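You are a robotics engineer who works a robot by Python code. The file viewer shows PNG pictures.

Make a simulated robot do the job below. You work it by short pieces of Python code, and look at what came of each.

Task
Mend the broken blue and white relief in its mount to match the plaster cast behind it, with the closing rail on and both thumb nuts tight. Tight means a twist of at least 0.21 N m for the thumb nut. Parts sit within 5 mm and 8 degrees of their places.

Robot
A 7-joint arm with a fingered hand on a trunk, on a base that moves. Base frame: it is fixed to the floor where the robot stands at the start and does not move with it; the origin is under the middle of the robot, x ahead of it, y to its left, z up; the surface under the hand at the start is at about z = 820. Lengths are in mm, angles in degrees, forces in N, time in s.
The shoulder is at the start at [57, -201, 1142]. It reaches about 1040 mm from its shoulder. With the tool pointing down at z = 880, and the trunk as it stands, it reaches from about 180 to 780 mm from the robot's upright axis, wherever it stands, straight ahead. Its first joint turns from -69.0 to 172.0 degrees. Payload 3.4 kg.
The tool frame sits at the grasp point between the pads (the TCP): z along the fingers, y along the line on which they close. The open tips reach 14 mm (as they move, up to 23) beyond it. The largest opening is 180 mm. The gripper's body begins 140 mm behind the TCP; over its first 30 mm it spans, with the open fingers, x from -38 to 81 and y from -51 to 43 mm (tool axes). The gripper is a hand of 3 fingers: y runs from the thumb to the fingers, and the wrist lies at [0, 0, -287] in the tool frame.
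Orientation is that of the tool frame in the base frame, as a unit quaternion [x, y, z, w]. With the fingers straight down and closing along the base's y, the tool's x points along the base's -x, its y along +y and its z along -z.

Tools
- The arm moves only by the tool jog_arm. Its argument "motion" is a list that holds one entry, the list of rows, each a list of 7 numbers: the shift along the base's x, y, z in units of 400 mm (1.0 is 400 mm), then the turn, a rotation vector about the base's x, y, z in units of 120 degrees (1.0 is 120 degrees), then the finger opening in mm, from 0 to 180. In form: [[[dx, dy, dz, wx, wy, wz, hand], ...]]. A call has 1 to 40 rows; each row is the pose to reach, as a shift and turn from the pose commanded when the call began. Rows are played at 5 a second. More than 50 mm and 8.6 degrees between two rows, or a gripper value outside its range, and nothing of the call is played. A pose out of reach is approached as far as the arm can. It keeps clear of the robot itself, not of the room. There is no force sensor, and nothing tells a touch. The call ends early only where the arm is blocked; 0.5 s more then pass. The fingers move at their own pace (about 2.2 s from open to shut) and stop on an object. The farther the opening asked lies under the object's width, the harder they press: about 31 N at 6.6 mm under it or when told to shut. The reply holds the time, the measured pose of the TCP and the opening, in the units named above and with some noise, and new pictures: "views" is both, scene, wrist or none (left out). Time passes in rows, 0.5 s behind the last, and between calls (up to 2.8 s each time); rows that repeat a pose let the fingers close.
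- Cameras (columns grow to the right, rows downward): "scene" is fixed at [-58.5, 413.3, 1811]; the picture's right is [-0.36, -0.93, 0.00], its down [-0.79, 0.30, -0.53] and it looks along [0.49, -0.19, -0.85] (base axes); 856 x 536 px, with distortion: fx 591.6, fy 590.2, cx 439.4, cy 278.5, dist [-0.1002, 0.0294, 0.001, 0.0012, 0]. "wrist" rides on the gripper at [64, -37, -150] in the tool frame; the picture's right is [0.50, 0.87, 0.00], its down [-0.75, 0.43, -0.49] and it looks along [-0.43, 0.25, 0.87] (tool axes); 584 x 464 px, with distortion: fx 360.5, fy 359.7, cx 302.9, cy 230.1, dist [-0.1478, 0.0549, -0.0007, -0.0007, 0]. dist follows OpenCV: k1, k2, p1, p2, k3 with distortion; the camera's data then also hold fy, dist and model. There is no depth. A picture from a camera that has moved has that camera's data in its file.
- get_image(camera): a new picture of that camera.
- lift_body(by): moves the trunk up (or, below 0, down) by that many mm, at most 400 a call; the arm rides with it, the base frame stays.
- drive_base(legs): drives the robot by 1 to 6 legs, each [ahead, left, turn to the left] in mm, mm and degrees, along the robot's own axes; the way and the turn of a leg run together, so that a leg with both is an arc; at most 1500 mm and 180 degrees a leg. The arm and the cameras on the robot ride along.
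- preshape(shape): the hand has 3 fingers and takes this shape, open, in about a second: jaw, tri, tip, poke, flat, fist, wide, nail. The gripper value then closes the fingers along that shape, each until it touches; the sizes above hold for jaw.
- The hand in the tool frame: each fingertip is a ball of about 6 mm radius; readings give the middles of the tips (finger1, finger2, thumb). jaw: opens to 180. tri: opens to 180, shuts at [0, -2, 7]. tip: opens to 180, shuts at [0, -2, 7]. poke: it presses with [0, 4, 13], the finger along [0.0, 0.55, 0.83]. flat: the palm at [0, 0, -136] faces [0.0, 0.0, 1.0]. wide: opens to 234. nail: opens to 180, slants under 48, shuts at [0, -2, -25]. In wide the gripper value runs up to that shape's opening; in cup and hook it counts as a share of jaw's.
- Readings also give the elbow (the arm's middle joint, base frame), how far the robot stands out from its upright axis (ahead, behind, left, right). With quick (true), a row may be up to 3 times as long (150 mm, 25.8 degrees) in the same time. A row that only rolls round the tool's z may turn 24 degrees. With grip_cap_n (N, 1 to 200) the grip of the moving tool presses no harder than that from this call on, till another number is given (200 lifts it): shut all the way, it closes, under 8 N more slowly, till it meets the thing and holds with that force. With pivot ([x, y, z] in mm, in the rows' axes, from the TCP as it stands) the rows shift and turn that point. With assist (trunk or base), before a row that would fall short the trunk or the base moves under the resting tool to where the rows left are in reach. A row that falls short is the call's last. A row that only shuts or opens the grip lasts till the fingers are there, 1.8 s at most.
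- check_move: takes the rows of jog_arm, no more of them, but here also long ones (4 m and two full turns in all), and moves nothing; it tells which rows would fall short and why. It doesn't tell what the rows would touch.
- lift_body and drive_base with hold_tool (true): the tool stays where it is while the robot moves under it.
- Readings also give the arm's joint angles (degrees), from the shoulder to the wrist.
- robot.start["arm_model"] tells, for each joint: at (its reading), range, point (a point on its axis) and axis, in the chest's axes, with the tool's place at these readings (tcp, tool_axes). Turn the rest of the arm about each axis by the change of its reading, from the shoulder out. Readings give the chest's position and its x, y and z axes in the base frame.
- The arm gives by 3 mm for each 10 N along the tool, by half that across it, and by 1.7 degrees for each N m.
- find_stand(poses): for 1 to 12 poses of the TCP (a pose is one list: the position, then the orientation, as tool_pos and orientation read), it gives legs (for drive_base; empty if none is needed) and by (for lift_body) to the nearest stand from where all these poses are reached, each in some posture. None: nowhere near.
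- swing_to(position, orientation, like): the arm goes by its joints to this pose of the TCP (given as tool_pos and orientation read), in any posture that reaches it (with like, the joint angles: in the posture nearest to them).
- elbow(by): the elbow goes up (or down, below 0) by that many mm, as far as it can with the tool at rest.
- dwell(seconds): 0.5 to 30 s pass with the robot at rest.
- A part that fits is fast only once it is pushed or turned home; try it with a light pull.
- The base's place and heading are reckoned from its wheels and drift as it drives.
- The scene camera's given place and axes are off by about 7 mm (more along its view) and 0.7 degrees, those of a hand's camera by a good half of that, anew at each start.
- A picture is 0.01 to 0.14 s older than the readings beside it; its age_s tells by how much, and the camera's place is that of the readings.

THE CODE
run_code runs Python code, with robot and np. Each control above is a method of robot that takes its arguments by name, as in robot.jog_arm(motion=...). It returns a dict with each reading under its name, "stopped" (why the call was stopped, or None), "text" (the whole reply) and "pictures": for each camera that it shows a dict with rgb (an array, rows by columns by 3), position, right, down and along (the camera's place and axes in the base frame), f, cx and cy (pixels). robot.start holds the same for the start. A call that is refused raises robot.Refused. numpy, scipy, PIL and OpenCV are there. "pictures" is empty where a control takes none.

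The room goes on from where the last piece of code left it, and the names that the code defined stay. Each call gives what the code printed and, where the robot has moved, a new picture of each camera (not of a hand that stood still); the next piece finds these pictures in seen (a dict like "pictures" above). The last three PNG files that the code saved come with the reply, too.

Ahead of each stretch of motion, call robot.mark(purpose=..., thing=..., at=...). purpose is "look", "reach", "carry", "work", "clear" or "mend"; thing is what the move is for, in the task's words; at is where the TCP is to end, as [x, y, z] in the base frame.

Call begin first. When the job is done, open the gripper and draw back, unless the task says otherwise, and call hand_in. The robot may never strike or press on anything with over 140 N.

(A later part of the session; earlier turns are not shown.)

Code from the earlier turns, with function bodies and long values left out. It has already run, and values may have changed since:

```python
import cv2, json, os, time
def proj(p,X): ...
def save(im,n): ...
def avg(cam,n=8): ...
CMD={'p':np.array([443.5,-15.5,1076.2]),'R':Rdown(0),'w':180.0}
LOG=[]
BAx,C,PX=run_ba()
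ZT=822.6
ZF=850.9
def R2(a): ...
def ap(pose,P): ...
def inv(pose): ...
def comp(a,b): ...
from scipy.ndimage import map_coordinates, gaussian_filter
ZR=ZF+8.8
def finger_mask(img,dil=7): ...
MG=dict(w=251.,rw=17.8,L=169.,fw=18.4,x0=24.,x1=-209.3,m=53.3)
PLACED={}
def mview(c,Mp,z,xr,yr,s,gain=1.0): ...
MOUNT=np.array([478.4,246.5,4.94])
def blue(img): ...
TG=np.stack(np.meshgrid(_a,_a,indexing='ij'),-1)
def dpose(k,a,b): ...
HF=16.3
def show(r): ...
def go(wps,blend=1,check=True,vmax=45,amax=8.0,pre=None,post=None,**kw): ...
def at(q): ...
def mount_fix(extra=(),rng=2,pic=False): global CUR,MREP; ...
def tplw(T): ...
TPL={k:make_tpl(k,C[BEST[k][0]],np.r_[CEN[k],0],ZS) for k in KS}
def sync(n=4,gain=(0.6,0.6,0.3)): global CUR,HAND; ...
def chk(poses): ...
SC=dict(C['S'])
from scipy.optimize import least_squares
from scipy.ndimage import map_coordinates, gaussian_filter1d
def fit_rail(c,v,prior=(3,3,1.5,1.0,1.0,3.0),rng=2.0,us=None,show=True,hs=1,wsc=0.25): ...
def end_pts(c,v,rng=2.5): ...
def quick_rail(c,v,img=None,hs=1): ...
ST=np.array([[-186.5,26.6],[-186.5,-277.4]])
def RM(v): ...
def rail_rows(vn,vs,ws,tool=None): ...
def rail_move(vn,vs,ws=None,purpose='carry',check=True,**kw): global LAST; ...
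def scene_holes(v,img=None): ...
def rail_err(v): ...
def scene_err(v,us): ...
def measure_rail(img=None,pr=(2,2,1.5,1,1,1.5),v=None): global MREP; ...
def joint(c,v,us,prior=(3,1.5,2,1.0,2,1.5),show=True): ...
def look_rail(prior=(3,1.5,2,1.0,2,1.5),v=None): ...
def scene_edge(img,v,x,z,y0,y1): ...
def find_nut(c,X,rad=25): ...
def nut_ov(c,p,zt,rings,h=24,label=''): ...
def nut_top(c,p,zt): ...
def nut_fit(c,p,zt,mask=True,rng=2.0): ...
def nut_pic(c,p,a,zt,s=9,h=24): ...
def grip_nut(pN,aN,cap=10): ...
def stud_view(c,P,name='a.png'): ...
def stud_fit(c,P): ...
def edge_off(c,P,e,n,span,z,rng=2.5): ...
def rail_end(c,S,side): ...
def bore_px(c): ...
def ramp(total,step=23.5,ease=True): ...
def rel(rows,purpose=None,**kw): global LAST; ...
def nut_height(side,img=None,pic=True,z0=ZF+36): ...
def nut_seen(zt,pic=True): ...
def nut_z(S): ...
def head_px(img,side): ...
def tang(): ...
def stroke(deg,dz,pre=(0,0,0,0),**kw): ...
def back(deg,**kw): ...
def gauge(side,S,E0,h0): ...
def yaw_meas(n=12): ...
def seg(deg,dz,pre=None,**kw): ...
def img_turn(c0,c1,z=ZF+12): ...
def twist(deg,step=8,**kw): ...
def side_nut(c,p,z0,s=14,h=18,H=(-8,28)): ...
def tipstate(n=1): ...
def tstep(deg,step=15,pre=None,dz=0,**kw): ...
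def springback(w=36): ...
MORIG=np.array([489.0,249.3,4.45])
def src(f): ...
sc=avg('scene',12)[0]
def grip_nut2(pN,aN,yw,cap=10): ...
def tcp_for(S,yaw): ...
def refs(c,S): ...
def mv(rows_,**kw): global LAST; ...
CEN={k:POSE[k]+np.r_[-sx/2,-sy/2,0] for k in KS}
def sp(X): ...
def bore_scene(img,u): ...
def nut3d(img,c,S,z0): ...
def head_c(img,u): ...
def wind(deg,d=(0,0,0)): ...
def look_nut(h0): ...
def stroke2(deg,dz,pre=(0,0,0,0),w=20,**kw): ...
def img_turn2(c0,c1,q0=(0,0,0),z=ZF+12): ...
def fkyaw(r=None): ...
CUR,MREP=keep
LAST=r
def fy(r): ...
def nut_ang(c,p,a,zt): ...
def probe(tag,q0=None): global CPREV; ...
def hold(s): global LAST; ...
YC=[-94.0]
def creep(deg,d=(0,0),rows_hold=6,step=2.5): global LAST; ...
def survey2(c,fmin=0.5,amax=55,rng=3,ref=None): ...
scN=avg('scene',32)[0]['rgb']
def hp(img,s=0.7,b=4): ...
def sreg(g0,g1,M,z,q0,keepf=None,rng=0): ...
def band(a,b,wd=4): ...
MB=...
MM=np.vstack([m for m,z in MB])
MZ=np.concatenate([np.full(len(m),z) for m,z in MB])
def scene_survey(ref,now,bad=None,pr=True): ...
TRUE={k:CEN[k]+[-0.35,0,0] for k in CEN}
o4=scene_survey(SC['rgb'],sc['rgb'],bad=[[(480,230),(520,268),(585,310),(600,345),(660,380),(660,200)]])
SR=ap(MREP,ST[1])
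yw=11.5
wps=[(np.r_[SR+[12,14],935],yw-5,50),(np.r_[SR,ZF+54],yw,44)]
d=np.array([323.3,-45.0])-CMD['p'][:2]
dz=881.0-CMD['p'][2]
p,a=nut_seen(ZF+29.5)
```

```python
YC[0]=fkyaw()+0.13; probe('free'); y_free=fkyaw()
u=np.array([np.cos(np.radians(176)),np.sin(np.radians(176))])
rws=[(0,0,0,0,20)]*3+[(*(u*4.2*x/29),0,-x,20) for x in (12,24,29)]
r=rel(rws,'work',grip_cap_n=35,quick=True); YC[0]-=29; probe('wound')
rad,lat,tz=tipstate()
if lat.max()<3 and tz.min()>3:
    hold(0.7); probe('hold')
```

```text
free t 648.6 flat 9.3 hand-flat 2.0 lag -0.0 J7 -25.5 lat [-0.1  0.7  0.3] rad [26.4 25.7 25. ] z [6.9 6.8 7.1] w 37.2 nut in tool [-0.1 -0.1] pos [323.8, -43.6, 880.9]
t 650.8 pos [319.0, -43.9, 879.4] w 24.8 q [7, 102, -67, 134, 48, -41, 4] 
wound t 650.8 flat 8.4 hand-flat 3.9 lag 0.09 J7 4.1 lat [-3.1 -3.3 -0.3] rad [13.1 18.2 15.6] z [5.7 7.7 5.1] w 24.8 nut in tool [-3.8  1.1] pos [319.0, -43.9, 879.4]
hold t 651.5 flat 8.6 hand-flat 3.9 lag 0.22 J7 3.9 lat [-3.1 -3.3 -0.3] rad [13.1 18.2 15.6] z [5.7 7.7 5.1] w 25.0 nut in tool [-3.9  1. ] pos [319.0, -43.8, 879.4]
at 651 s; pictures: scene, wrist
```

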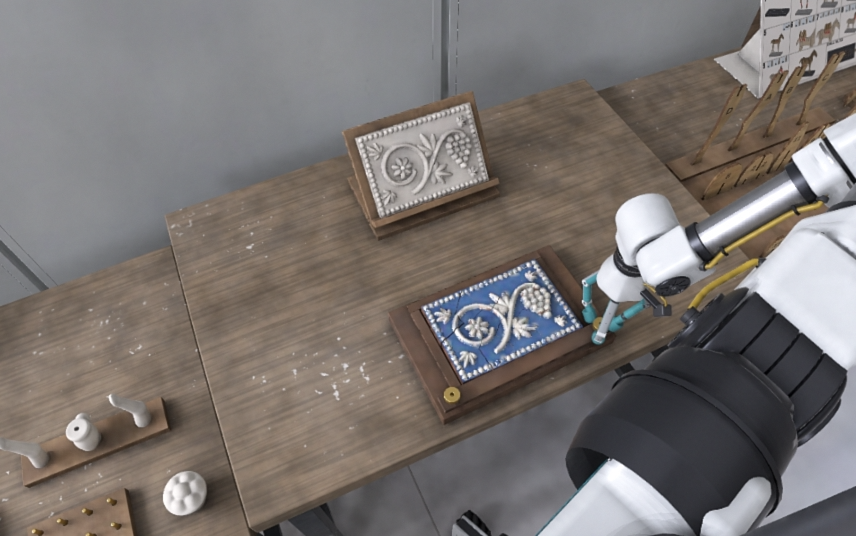

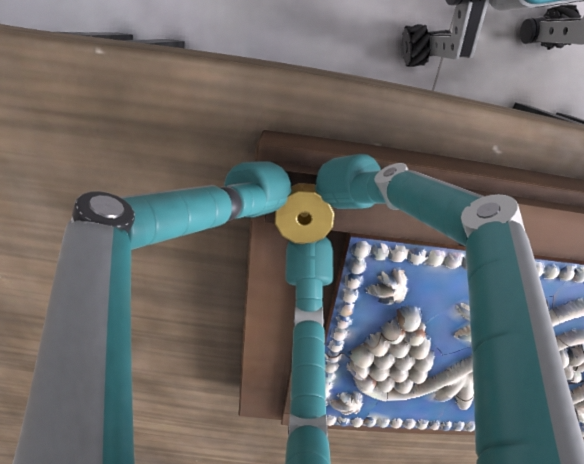

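```python
hold(1.2); probe('hold')
```

```text
hold t 652.7 flat 8.4 hand-flat 4.4 lag 0.51 J7 3.5 lat [ 0.1  0.6 -0.3] rad [13.1 19.3 15.6] z [6.3 7.3 5.1] w 25.3 nut in tool [-4.5  1.3] pos [320.2, -44.0, 880.6]
at 653 s; pictures: scene, wrist
```

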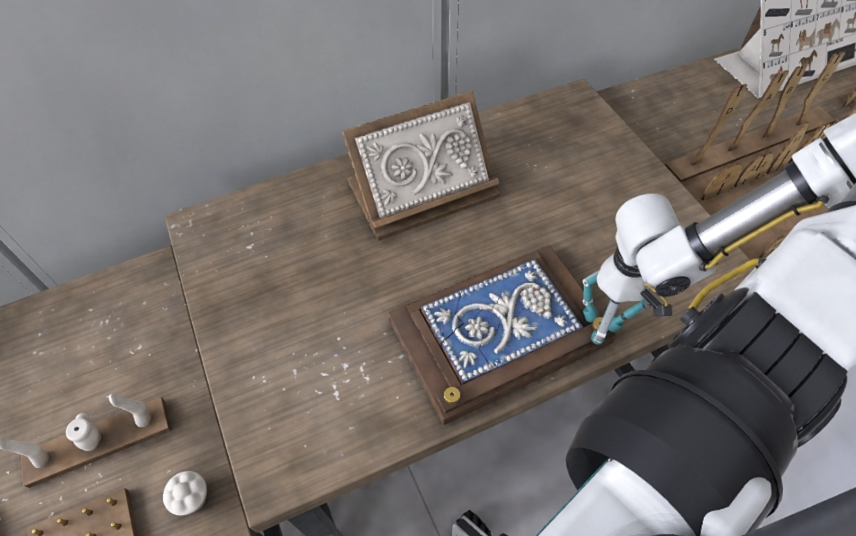

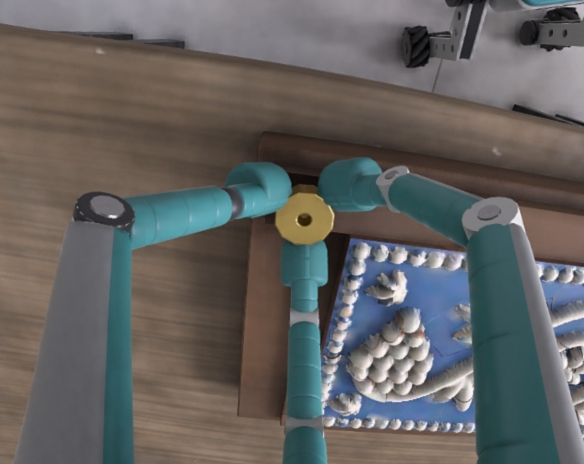

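```python
creep(5,(0.9,-0.2)); probe('+5')
```

```text
+5 t 654.6 flat 8.0 hand-flat 0.2 lag 1.0 J7 7.6 lat [ 0.1  0.6 -0.3] rad [13.1 19.3 15.6] z [6.3 7.3 5.1] w 25.2 nut in tool [-4.2  1. ] pos [320.4, -43.6, 881.1]
at 655 s; pictures: scene, wrist
```

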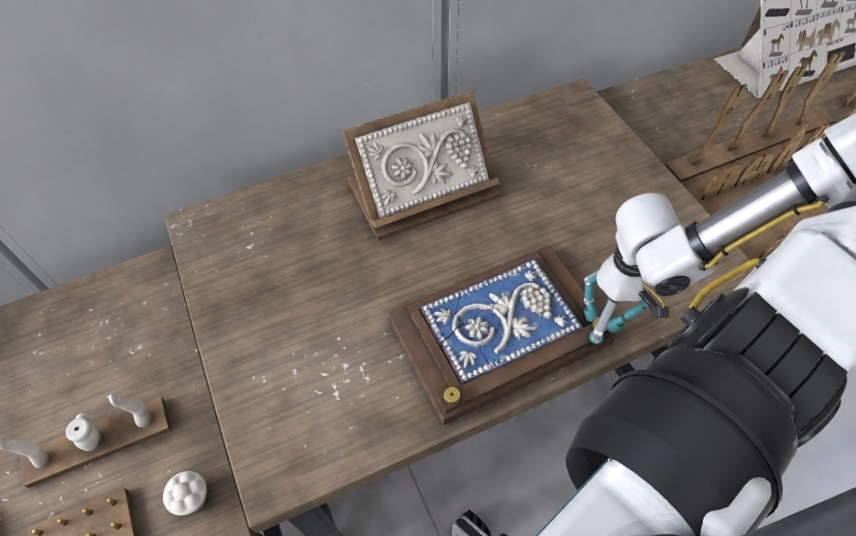

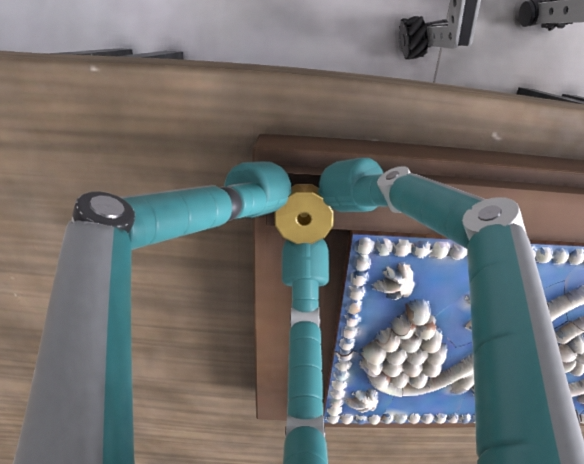

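```python
CW0=dict(CUR); y0=fkyaw(); j0=LAST['joint angles'][6]
rel([(0,0,0,0,44)]*2,'clear'); probe('released'); q=img_turn2(CW0,CUR,(0,0,-0.8)); print('spring-back FK',round(fkyaw()-y0,2),'J7',round(LAST['joint angles'][6]-j0,2),'picture',round(q[2],2))
sync(8); mount_fix(); o5=survey2(CUR,0.6,42)
scN=avg('scene',24)[0]['rgb']; o6=scene_survey(SC['rgb'],scN,bad=[[(578,260),(640,260),(640,350),(584,350)]])
```

```text
t 656.0 pos [320.6, -44.0, 881.7] w 44.4 q [8, 102, -67, 134, 49, -41, 8] 
released t 656.0 flat 8.6 hand-flat -1.0 lag 0.37 J7 7.9 lat [-0.3  0.2 -0.8] rad [27.9 27.5 27.8] z [7.2 7.8 7.2] w 44.4 nut in tool [-2.4  0.5] pos [320.6, -44.0, 881.7]
  hand moved x,y,turn,z,tilts [ 1.325 -0.319 -0.642  1.437  0.017  0.024] n 6510 rms 0.0278 of 0.2073
spring-back FK -0.63 J7 0.3 picture -0.64
  sync [320.1 -44.4 881.2] -22.48 err [ 0.3 -0.3  0.7] 0.3 tilt [-0.08  0.02]
  mount [483.18 248.22   4.94] shift at hand [-1.2   0.63 -0.08] tilt,dz [ 0.   -0.03 -0.18] n 106
    P vis 1.0 41 rms 0.203 vs centred [-2.  -2.3 -0.1]
    C vis 0.98 40 rms 0.263 vs centred [-2.6 -2.7 -0. ]
mount moved [-4.1   0.5   0.52] fit 0.47
A moved [-2.5 -4.1  0.1] off its place [-1.6 -3.4  0.2] = 3.7 fit 0.19 seen 1.0
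I moved [-3.  -0.8 -0.1] off its place [-2.2 -2.3 -0.3] = 3.2 fit 0.22 seen 1.0
F moved [-4.  -2.2  0.6] off its place [-2.9 -1.3  1.4] = 3.2 fit 0.23 seen 1.0
P moved [-3.5 -1.2 -0.8] off its place [-2.8 -2.4 -0.2] = 3.7 fit 0.22 seen 1.0
G moved [-4.2 -1.4  0.1] off its place [-3.8 -1.4 -0.5] = 4.0 fit 0.35 seen 1.0
M moved [-3.  -4.4 -1.1] off its place [-1.9 -3.2 -0.8] = 3.7 fit 0.18 seen 1.0
N moved [-3.4 -2.1 -0.2] off its place [-2.4 -1.1  1.7] = 2.6 fit 0.2 seen 1.0
J moved [-3.9 -3.9  1.6] off its place [-3.4 -3.9 -0. ] = 5.2 fit 0.17 seen 1.0
H moved [-3.6 -4.4  1.1] off its place [-3.7 -3.2  0.8] = 4.9 fit 0.21 seen 1.0
L moved [-2.6 -3.5 -0.7] off its place [-2.2 -2.5  0.2] = 3.3 fit 0.15 seen 1.0
E moved [-4.5 -4.2 -0.2] off its place [-4.1 -3.2 -0.8] = 5.2 fit 0.25 seen 1.0
Q moved [-2.7 -3.9  0.6] off its place [-3.2 -3.6 -0.1] = 4.8 fit 0.14 seen 1.0
R moved [-3.8 -3.6  0. ] off its place [-4.3 -3.  -0.2] = 5.2 fit 0.12 seen 1.0
B moved [-3.5 -3.2  0.2] off its place [-5.2 -2.7  0.2] = 5.8 fit 0.27 seen 1.0
C moved [-3.  -2.9 -0.2] off its place [-4.3 -2.7  0.2] = 5.1 fit 0.17 seen 1.0
D moved [-2.3 -2.9  0.3] off its place [-2.3 -2.6 -1.5] = 3.4 fit 0.19 seen 1.0
O moved [-3.3 -3.2 -0. ] off its place [-4.6 -3.4  0. ] = 5.7 fit 0.23 seen 1.0
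K moved [-3.9 -3.2 -0.5] off its place [-4.  -3.2 -0.2] = 5.1 fit 0.18 seen 1.0
at 656 s; pictures: scene, wrist
```

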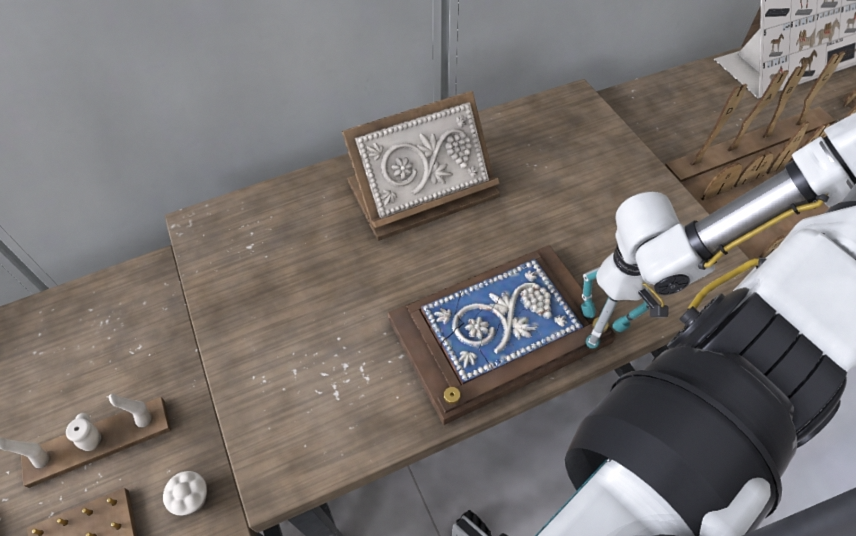

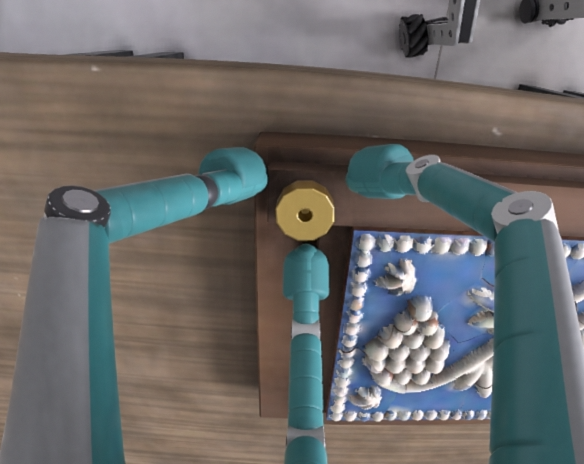

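```python
NOW=dict(o6); print(LAST['trunk travel left (down, up)'])
up=float(LAST['trunk travel left (down, up)'][1])-1.5
robot.mark(purpose='clear',thing='thumb nut',at=at(CMD['p']+[0,0,up]))
r=robot.lift_body(by=up); LOG.append(r); LAST=r; show(r); print(r['chest position'])
CMD['p']=np.array(r['tool_pos'],float); CMD['w']=44; sync(6)
h1=ap(MREP,[-83.5,-285.2]); y1=MREP[2]; z1=ZF+24.3
h2=ap(MREP,[-198,-113]); print(h1,h2)
print(chk([np.r_[h1,905,y1],np.r_[h1,z1,y1],np.r_[h1,900,y1],np.r_[ap(MREP,[-150,-200]),905,-40],np.r_[h2,897,-85],np.r_[h2,876,-85]]))
robot.mark(purpose='mend',thing='relief',at=at(np.r_[h1,z1]))
go([(np.r_[h1,908],y1,85),(np.r_[h1,z1+13],y1,85)],blend=0.7,vmax=32,post=[np.r_[h1,z1+13,y1,85]])
sync(14); mount_fix(); pf,Rf=CUR['tool']; T=pf+np.array(LAST['fingertips'])@Rf.T; print(np.c_[ap(inv(MREP),T[:,:2]),T[:,2]-ZF].round(1))
o7=survey2(CUR,0.5,45)
save(mview(CUR,MREP,ZF+HF,(-190,25),(-300,-120),5,1.1),'a.png')
```

```text
[-506.0, 36.0]
t 657.1 pos [320.8, -42.8, 914.8] w 44.4 q [0, 104, -61, 134, 48, -39, 10] 
[-55.3, 302.8, 1431.8]
  sync [320.3 -43.2 914.9] -22.41 err [-0.9 -0.7  0.3] 0.1 tilt [-0.12  0.06]
[424.54737112 -43.11101828] [295.64410588 118.58944002]
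every row is in reach
fingertips at the last pose, as now bent (base frame): [[308.0, 143.0, 870.0], [312.0, 95.0, 870.0], [268.0, 116.0, 870.0]]
t 658.8 pos [424.5, -43.5, 888.5] w 84.6 q [1, 89, -44, 118, 65, -53, -37] 
  sync [424.  -43.9 888.3] 4.83 err [-0.8 -1.4  0.4] -0.2 tilt [-0.31  0.05]
  mount [482.67 248.45   5.01] shift at hand [-0.15  0.15  0.07] tilt,dz [-0.06  0.1   0.19] n 287
[[-126.4 -262.3   30.9]
 [ -41.8 -261.7   30.2]
 [ -84.  -335.5   31.1]]
    I vis 0.78 39 rms 0.189 vs centred [-0.8 -1.   0.6]
    P vis 0.63 27 rms 0.198 vs centred [-1.9 -1.1 -0.1]
    G vis 1.0 39 rms 0.249 vs centred [2.8 0.7 5.2]
    B vis 0.68 43 rms 0.3 vs centred [-3.8 -2.7 -2.6]
    C vis 0.5 36 rms 0.289 vs centred [-2.7 -1.2  0.6]
at 659 s; pictures: scene, wrist, a.png
```

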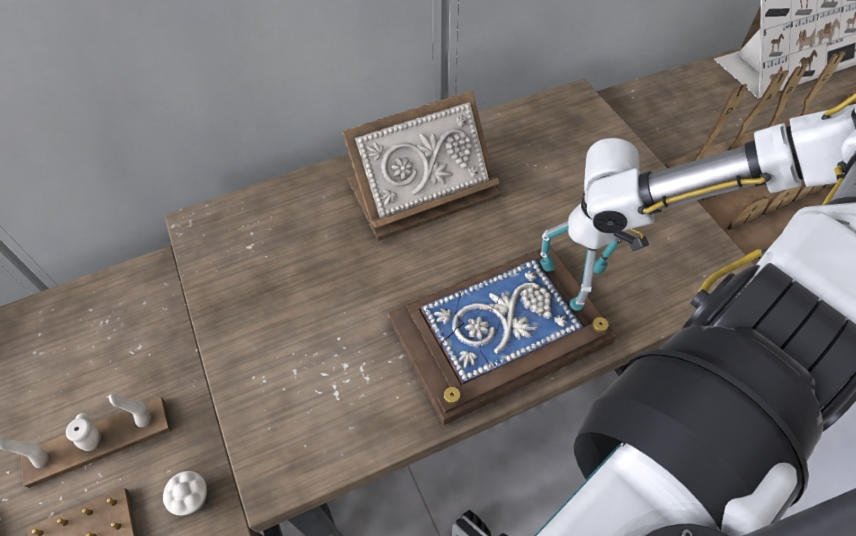

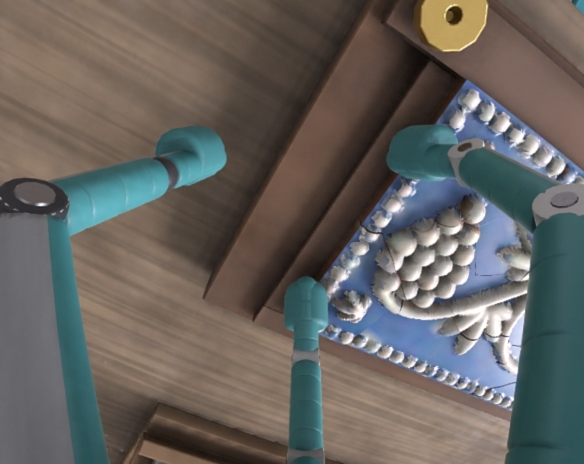

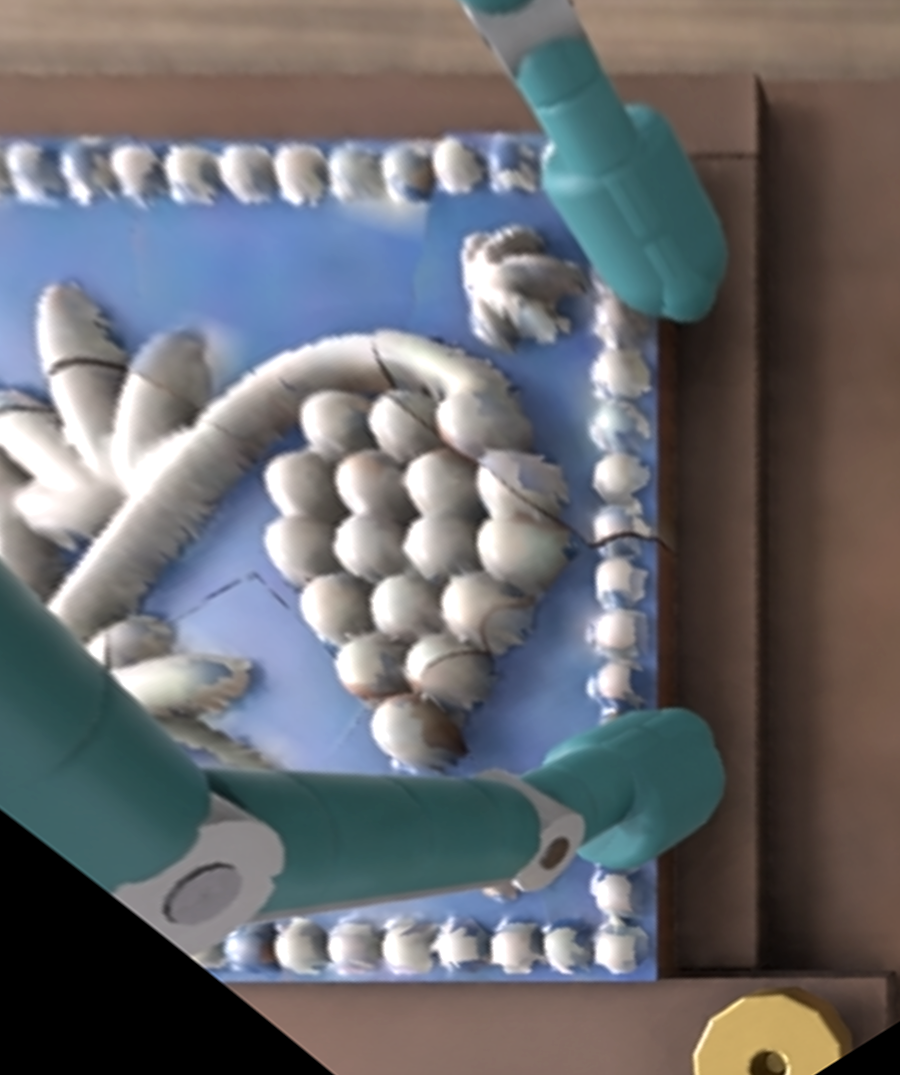

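```python
ex,ey=R2(MREP[2]).T; R0=dict(o7)
def mrow(x,y,z,w): d=ex*x+ey*y; return (d[0],d[1],z,0,w)
robot.mark(purpose='mend',thing='relief',at=at(CMD['p']+np.r_[ey*8,-13]))
mv([mrow(0,0.5,-6,85),mrow(0,1,-11,85),mrow(0,2,-13.2,85),mrow(0,4,-13.2,85),mrow(0.4,5.5,-13.2,85),mrow(0.8,6.8,-13.2,85),mrow(1.2,8.0,-13.2,85)])
pcm=CMD['p'].copy(); sync(12); CMD['p']=pcm; mount_fix(); pf,Rf=CUR['tool']; T=pf+np.array(LAST['fingertips'])@Rf.T; print(np.c_[ap(inv(MREP),T[:,:2]),T[:,2]-ZF].round(1),tipstate())
scN=avg('scene',20)[0]['rgb']; o8=scene_survey(SC['rgb'],scN,bad=[[(535,200),(640,200),(640,312),(570,312),(560,262),(535,275)]])
```

```text
t 660.7 pos [424.5, -36.0, 874.9] w 83.9 q [1, 86, -44, 116, 63, -55, -37] 
  sync [424.5 -36.6 875.3] 4.8 err [-0.1 -1.2  0.5] -0.1 tilt [-0.1 -0.1]
  mount [483.62 248.93   5.14] shift at hand [1.59 0.35 0.13] tilt,dz [ 0.05 -0.17  0.79] n 282
[[-127.4 -256.6   17.9]
 [ -43.  -257.6   16.9]
 [ -84.7 -328.5   18.1]] (array([48.3, 46.7, 49.4]), array([-2.3,  1.9, -0.1]), array([6.5, 7.4, 6.3]))
mount moved [-4.27  0.47  0.59] fit 0.46
A moved [-2.4 -3.9  0. ] off its place [-1.4 -3.3  0.1] = 3.6 fit 0.19 seen 1.0
I moved [-2.9 -0.7 -0.2] off its place [-2.1 -2.2 -0.4] = 3.1 fit 0.2 seen 0.81
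F moved [-4.  -2.1  0.5] off its place [-2.9 -1.3  1.4] = 3.2 fit 0.24 seen 1.0
P moved [-3.5 -1.  -0.3] off its place [-2.8 -2.2  0.2] = 3.5 fit 0.23 seen 0.78
G moved [-4.2 -1.1  0.3] off its place [-3.8 -1.2 -0.3] = 4.0 fit 0.35 seen 1.0
M moved [-2.8 -4.3 -1.2] off its place [-1.7 -3.1 -0.9] = 3.6 fit 0.19 seen 1.0
N moved [-3.4 -2.  -0.4] off its place [-2.4 -1.   1.5] = 2.6 fit 0.2 seen 1.0
J moved [-3.9 -3.7  1.5] off its place [-3.4 -3.7 -0.1] = 5.0 fit 0.18 seen 1.0
H moved [-3.5 -4.4  1.2] off its place [-3.6 -3.2  0.9] = 4.8 fit 0.24 seen 1.0
L moved [-2.4 -3.3 -0.6] off its place [-2.  -2.4  0.3] = 3.1 fit 0.16 seen 1.0
E moved [-4.4 -4.1 -0.1] off its place [-4.  -3.1 -0.8] = 5.1 fit 0.26 seen 1.0
Q moved [-2.5 -3.8  0.5] off its place [-3.  -3.5 -0.2] = 4.6 fit 0.15 seen 1.0
R moved [-3.7 -3.4  0.3] off its place [-4.2 -2.8  0.1] = 5.0 fit 0.12 seen 1.0
B moved [-3.6 -2.8  0.6] off its place [-5.3 -2.3  0.7] = 5.8 fit 0.26 seen 1.0
C moved [-3.2 -2.6 -0.4] off its place [-4.5 -2.4  0. ] = 5.1 fit 0.18 seen 1.0
D moved [-2.2 -2.7  0.1] off its place [-2.2 -2.4 -1.7] = 3.2 fit 0.18 seen 1.0
O moved [-3.2 -2.9  0. ] off its place [-4.5 -3.2  0. ] = 5.5 fit 0.22 seen 1.0
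K moved [-3.9 -2.9 -0.8] off its place [-4.  -3.  -0.5] = 5.0 fit 0.2 seen 1.0
at 661 s; pictures: scene, wrist
```

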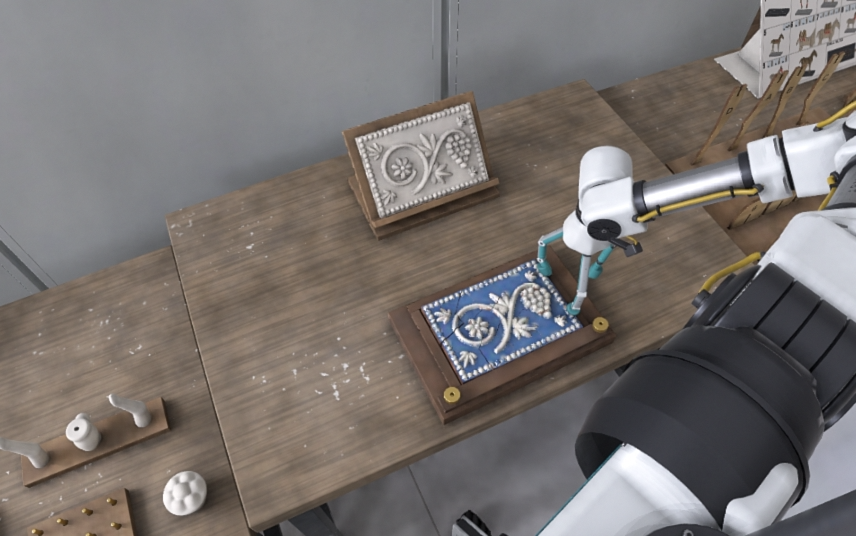

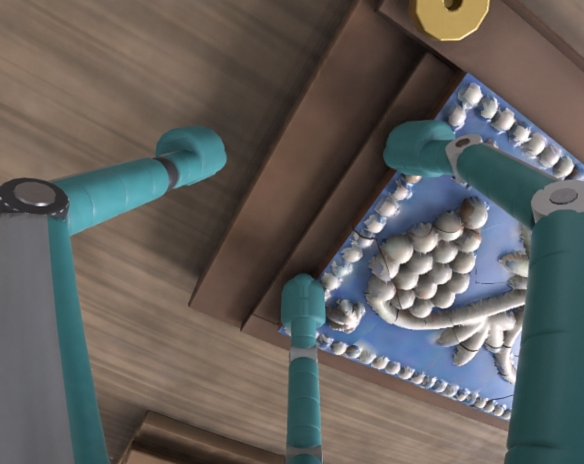

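```python
mv([mrow(0.4,1.2,0,85)]*5)
pcm=CMD['p'].copy(); sync(10); CMD['p']=pcm; print(tipstate())
scN=avg('scene',20)[0]['rgb']; BAD=[[(535,200),(640,200),(640,312),(570,312),(560,262),(535,275)]]
def short(o): print({j:dpose(j,p,TRUE[j])[:2].round(1).tolist() for j,p in o.items()},'worst',max((round(float(np.hypot(*dpose(j,p,TRUE[j])[:2])),1),j) for j,p in o.items()),'turn',max(abs(dpose(j,p,TRUE[j])[2]) for j,p in o.items()))
o8=scene_survey(SC['rgb'],scN,bad=BAD,pr=False); short(o8)
```

```text
t 662.0 pos [423.9, -37.9, 877.0] w 84.3 q [1, 86, -44, 117, 63, -55, -37] 
  sync [424.1 -38.2 875.7] 4.79 err [-1.2 -3.5  2. ] -0.0 tilt [-0.16 -0.24]
(array([48.5, 47.7, 49.4]), array([-0.8,  0.5, -0.1]), array([7.3, 6.7, 6.3]))
mount moved [-4.09  0.39  0.56] fit 0.47
{'A': [-1.6, -3.3], 'I': [-2.0, -1.5], 'F': [-2.8, -0.7], 'P': [-2.9, -1.9], 'G': [-3.4, -0.9], 'M': [-1.8, -3.0], 'N': [-2.5, -0.5], 'J': [-3.1, -3.5], 'H': [-3.5, -2.6], 'L': [-2.1, -2.4], 'E': [-4.1, -2.9], 'Q': [-3.1, -3.2], 'R': [-4.3, -2.9], 'B': [-5.3, -2.3], 'C': [-4.6, -2.1], 'D': [-2.4, -2.3], 'O': [-4.5, -3.1], 'K': [-4.1, -2.7]} worst (5.7, 'B') turn 1.97
at 662 s; pictures: scene, wrist
```

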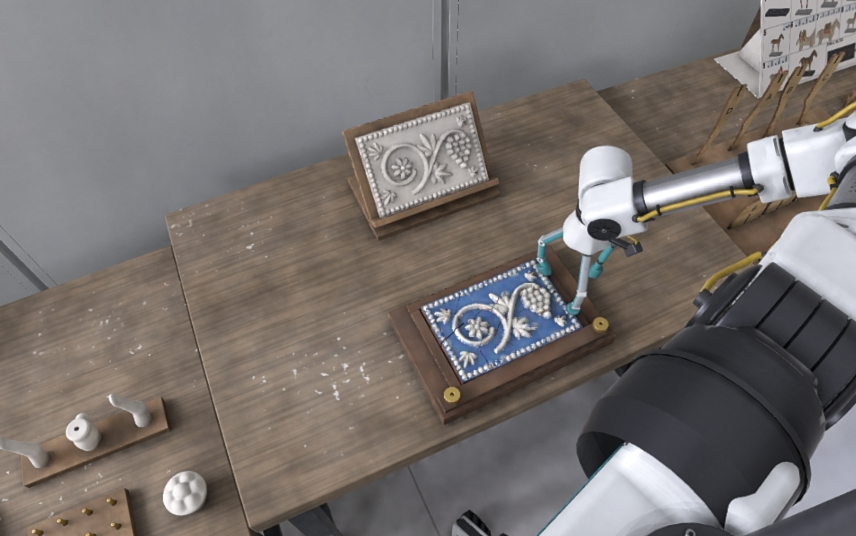

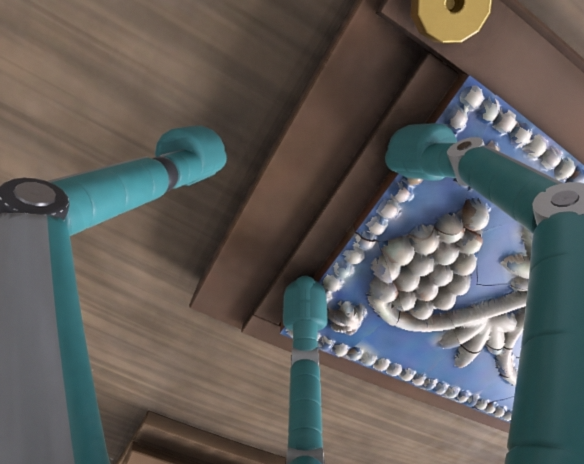

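```python
mv([mrow(0.5,1.5,-0.3,85),mrow(1.0,3.0,-0.6,85),mrow(1.0,3.0,-0.6,85)])
pcm=CMD['p'].copy(); sync(10); CMD['p']=pcm; print(tipstate())
scN=avg('scene',20)[0]['rgb']; o8=scene_survey(SC['rgb'],scN,bad=BAD,pr=False); short(o8)
```

```text
t 663.0 pos [426.7, -36.0, 877.4] w 84.8 q [1, 86, -44, 116, 63, -56, -37] 
  sync [425.7 -36.6 875.3] 4.82 err [ 0.3 -5.1  2.6] 0.1 tilt [-0.29 -0.32]
(array([48.5, 47.7, 49.4]), array([-0.8,  0.5, -0.1]), array([7.3, 6.7, 6.3]))
mount moved [-3.94  0.22  0.5 ] fit 0.47
{'A': [-1.6, -3.1], 'I': [-1.1, -0.2], 'F': [-2.0, 0.5], 'P': [-2.1, -0.8], 'G': [-2.8, 0.2], 'M': [-1.9, -2.6], 'N': [-2.1, 0.8], 'J': [-2.5, -2.5], 'H': [-3.4, -1.3], 'L': [-2.4, -1.8], 'E': [-4.0, -1.9], 'Q': [-3.3, -2.4], 'R': [-4.0, -2.7], 'B': [-5.1, -1.8], 'C': [-4.5, -1.3], 'D': [-2.6, -2.2], 'O': [-4.4, -2.3], 'K': [-4.1, -2.0]} worst (5.4, 'B') turn 2.19
at 663 s; pictures: scene, wrist
```

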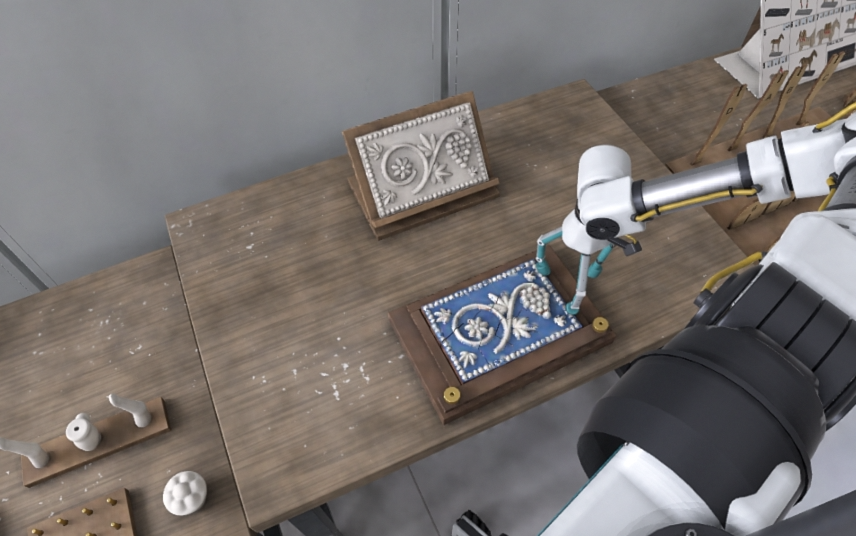

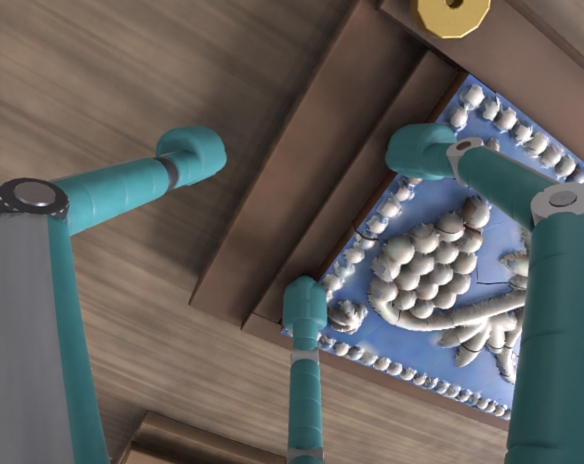

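```python
mv([mrow(0.6,1.6,0,85),mrow(0.6,1.6,0,85),mrow(0,-4,0,85),mrow(0,-10,2,85),mrow(0,-11,14,85)])
y2=MREP[2]-90; w2=54; h2=ap(MREP,[-199,-113]); z2=ZF+25.2
robot.mark(purpose='mend',thing='relief',at=at(np.r_[h2,z2]))
go([(np.r_[CMD['p'][:2],905],y1,85),(np.r_[ap(MREP,[-140,-200]),908],-40,70),(np.r_[h2,903],y2,w2),(np.r_[h2,z2+12],y2,w2)],blend=0.7,vmax=40,post=[np.r_[h2,z2+12,y2,w2]])
sync(14); mount_fix(); pf,Rf=CUR['tool']; T=pf+np.array(LAST['fingertips'])@Rf.T; print(np.c_[ap(inv(MREP),T[:,:2]),T[:,2]-ZF].round(1),LAST['chest position'])
o7=survey2(CUR,0.5,45)
save(mview(CUR,MREP,ZF+HF,(-215,-50),(-220,10),5,1.1),'a.png')
```

```text
t 664.7 pos [427.6, -41.0, 890.2] w 85.3 q [1, 88, -44, 117, 65, -54, -37] 
t 668.3 pos [297.7, 117.8, 888.9] w 54.2 q [-5, 72, -44, 139, 39, -76, 78] 
  sync [296.5 118.4 888.4] -84.95 err [ 1.6 -0.2  1.1] -0.1 tilt [-0.24  0.01]
  mount [482.43 247.17   5.09] shift at hand [-1.29 -1.62 -0.04] tilt,dz [ 0.05 -0.03 -0.27] n 213
[[-179.7  -83.3   30.6]
 [-179.3 -140.    30.4]
 [-229.2 -111.1   31.1]] [-56.0, 304.8, 1433.2]
    E vis 0.75 42 rms 0.277 vs centred [-2.2 -1.3 -8.9]
    Q vis 0.67 38 rms 0.301 vs centred [-1.2 -1.  -1.7]
    R vis 1.0 39 rms 0.285 vs centred [-1.3 -2.   0.8]
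    B vis 1.0 44 rms 0.344 vs centred [-1.6  0.6  2.5]
    D vis 0.97 28 rms 0.2 vs centred [-1.1 -0.9 -0.4]
    O vis 0.52 29 rms 0.295 vs centred [-2.3 -3.1  1.5]
    K vis 0.66 36 rms 0.308 vs centred [-2.4  0.4  0.7]
at 668 s; pictures: scene, wrist, a.png
```

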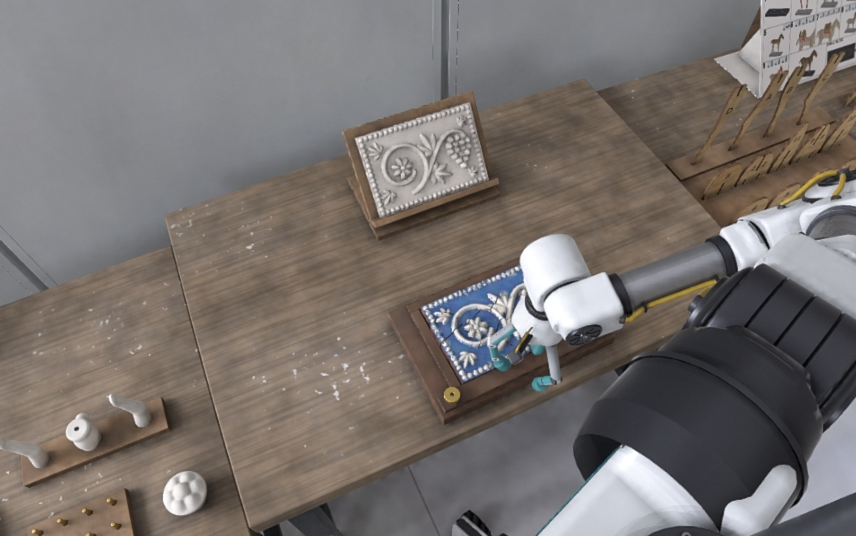

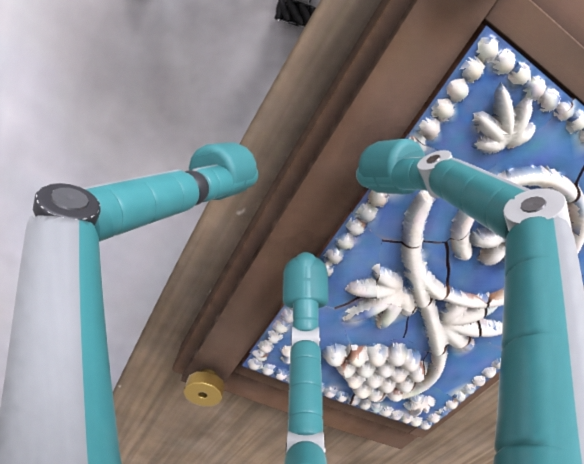

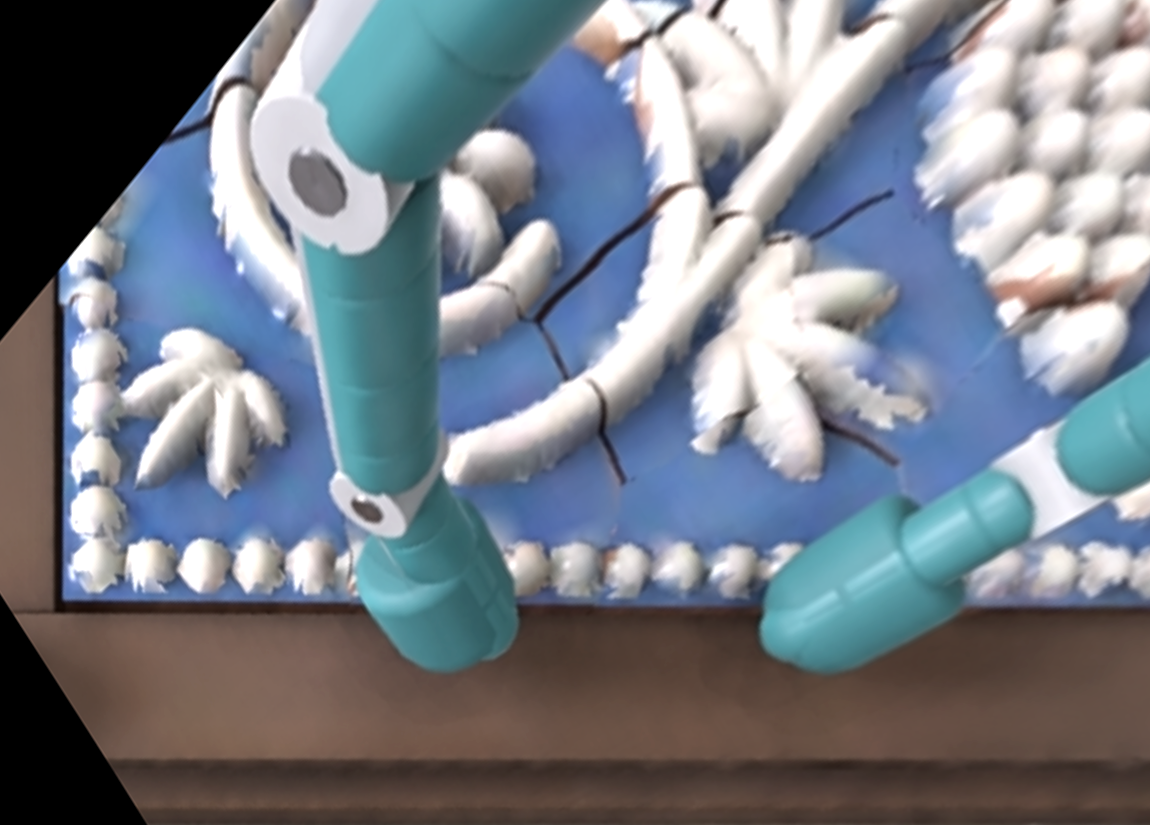

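```python
ex,ey=R2(MREP[2]).T; CN0=dict(CUR); MN0=MREP.copy()
robot.mark(purpose='mend',thing='relief',at=at(CMD['p']+np.r_[ex*7,-12]))
mv([mrow(0,0,-6,w2),mrow(0,0,-10.5,w2),mrow(1,0,-12,w2),mrow(2.8,0,-12,w2),mrow(4.4,0.2,-12,w2),mrow(5.6,0.4,-12,w2)]+[mrow(6.5,0.6,-12,w2)]*4)
pcm=CMD['p'].copy(); sync(14); CMD['p']=pcm; mount_fix(); pf,Rf=CUR['tool']; T=pf+np.array(LAST['fingertips'])@Rf.T; print(np.c_[ap(inv(MREP),T[:,:2]),T[:,2]-ZF].round(1),tipstate())
def near_edges(c):
    Bm=blue(c['rgb']); m=finger_mask(c['rgb'],5); xs=np.arange(-176,-166,0.05); out={}
    for j,ys in (('D',(-6,-52)),('O',(-62,-108)),('K',(-114,-168)),('C',(-176,-228)),('P',(-236,-247))):
        v=[]
        for y in np.arange(ys[0],ys[1],-2.0):
            u=proj(c,np.c_[ap(MREP,np.c_[xs,np.full(len(xs),y)]),np.full(len(xs),ZF+HF)])
            if u.min()<2 or u[:,0].max()>581 or u[:,1].max()>461 or m[u[:,1].astype(int),u[:,0].astype(int)].any(): continue
            g=map_coordinates(c['rgb'][...,2].astype(float),[u[:,1],u[:,0]],order=1); b=map_coordinates(Bm,[u[:,1],u[:,0]],order=1); i=np.argmax(b>0.5)
            if b.max()>0.5: d=np.gradient(gaussian_filter1d(g,5)); lo,hi=max(i-20,0),i+20; v.append(xs[lo+d[lo:hi].argmax()])
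        if len(v)>2: out[j]=round(float(np.median(v)),1)
    return out
M_=MREP.copy(); print('now',near_edges(CUR)); MREP=MN0; print('before',near_edges(CN0)); MREP=M_
save(mview(CUR,MREP,ZF+HF,(-215,-50),(-220,10),5,1.1),'a.png')
```

```text
t 670.5 pos [301.9, 119.9, 876.9] w 54.2 q [-5, 70, -45, 136, 39, -75, 77] 
  sync [301.8 119.7 876.5] -85.04 err [-1.9  0.1  0.2] -0.2 tilt [-0.2   0.01]
  mount [483.82 247.16   4.97] shift at hand [ 1.11  0.39 -0.12] tilt,dz [ 0.02  0.02 -0.2 ] n 147
[[-176.6  -82.3   18.2]
 [-176.2 -140.4   19. ]
 [-225.  -110.6   19.1]] (array([32.9, 33.4, 32.6]), array([-0.8,  0.6,  0.6]), array([7.3, 6.5, 6.6]))
now {'D': -170.4, 'O': -170.9, 'K': -171.3, 'C': -171.4, 'P': -170.3}
before {'D': -170.1, 'O': -170.8, 'K': -171.2, 'C': -171.2, 'P': -170.1}
at 671 s; pictures: scene, wrist, a.png
```

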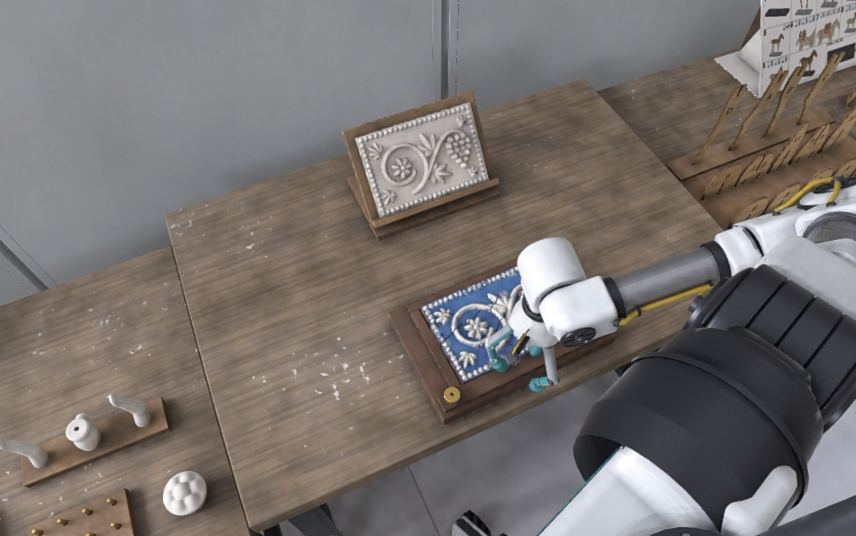

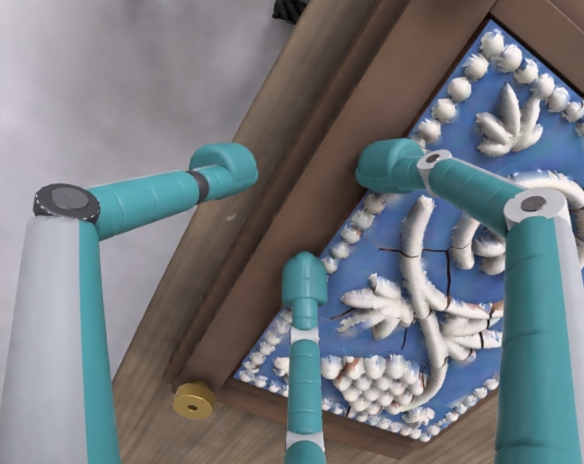

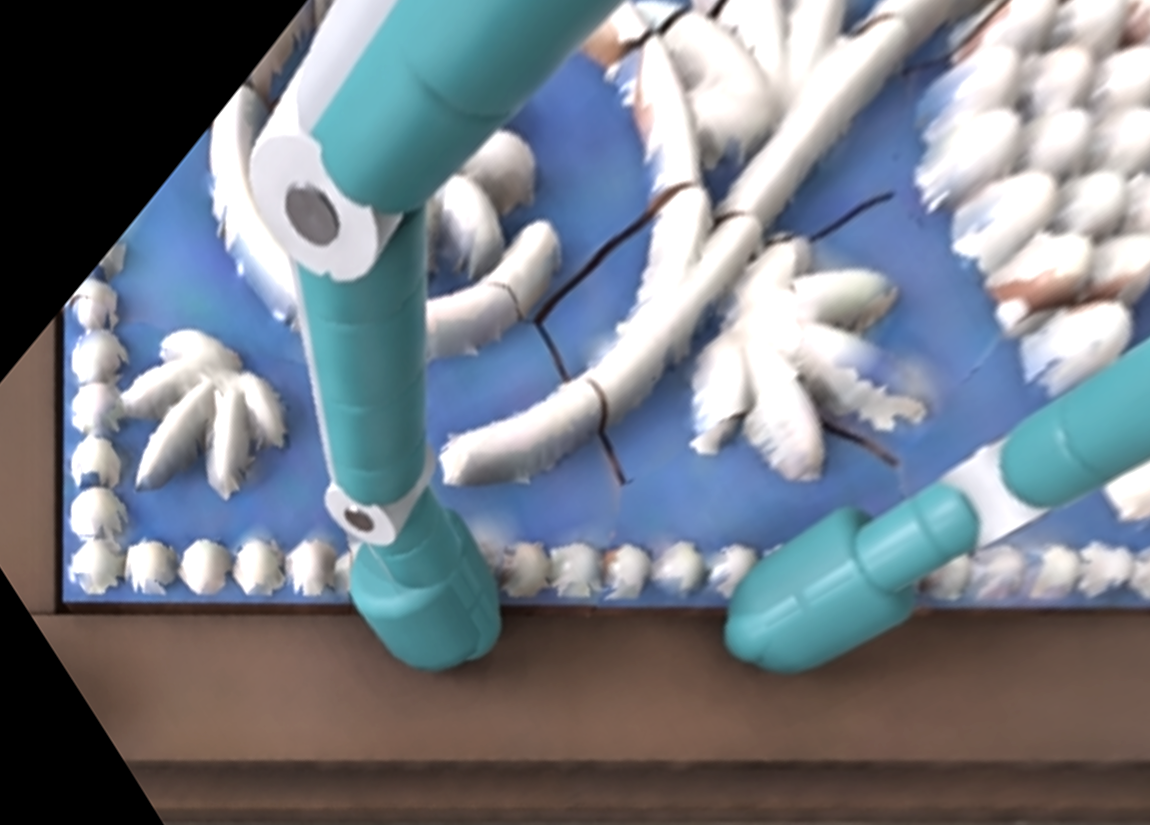

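```python
mv([mrow(1.5,0.1,0,w2),mrow(3.0,0.3,0,w2),mrow(3.0,0.3,0,w2)])
pcm=CMD['p'].copy(); sync(14); CMD['p']=pcm; mount_fix(); pf,Rf=CUR['tool']; T=pf+np.array(LAST['fingertips'])@Rf.T; print(np.c_[ap(inv(MREP),T[:,:2]),T[:,2]-ZF].round(1),tipstate())
print('now',near_edges(CUR)); save(mview(CUR,MREP,ZF+HF,(-215,-50),(-220,10),5,1.1),'a.png')
```

```text
t 671.8 pos [302.7, 120.7, 877.9] w 53.1 q [-4, 70, -45, 136, 39, -76, 77] 
  sync [302.6 120.1 876.8] -85.06 err [-3.2 -0.1  1.4] -0.0 tilt [-0.33  0.02]
  mount [483.18 246.7    4.92] shift at hand [-0.75 -0.29 -0.05] tilt,dz [ 0.01 -0.    0.12] n 138
[[-176.7  -82.4   18.6]
 [-174.6 -139.9   19.3]
 [-223.4 -110.1   19.5]] (array([31.6, 33.4, 32.6]), array([-1.9,  0.6,  0.6]), array([7.3, 6.5, 6.6]))
now {'D': -170.5, 'O': -170.3, 'K': -170.3, 'C': -171.4, 'P': -170.3}
at 672 s; pictures: scene, wrist, a.png
```

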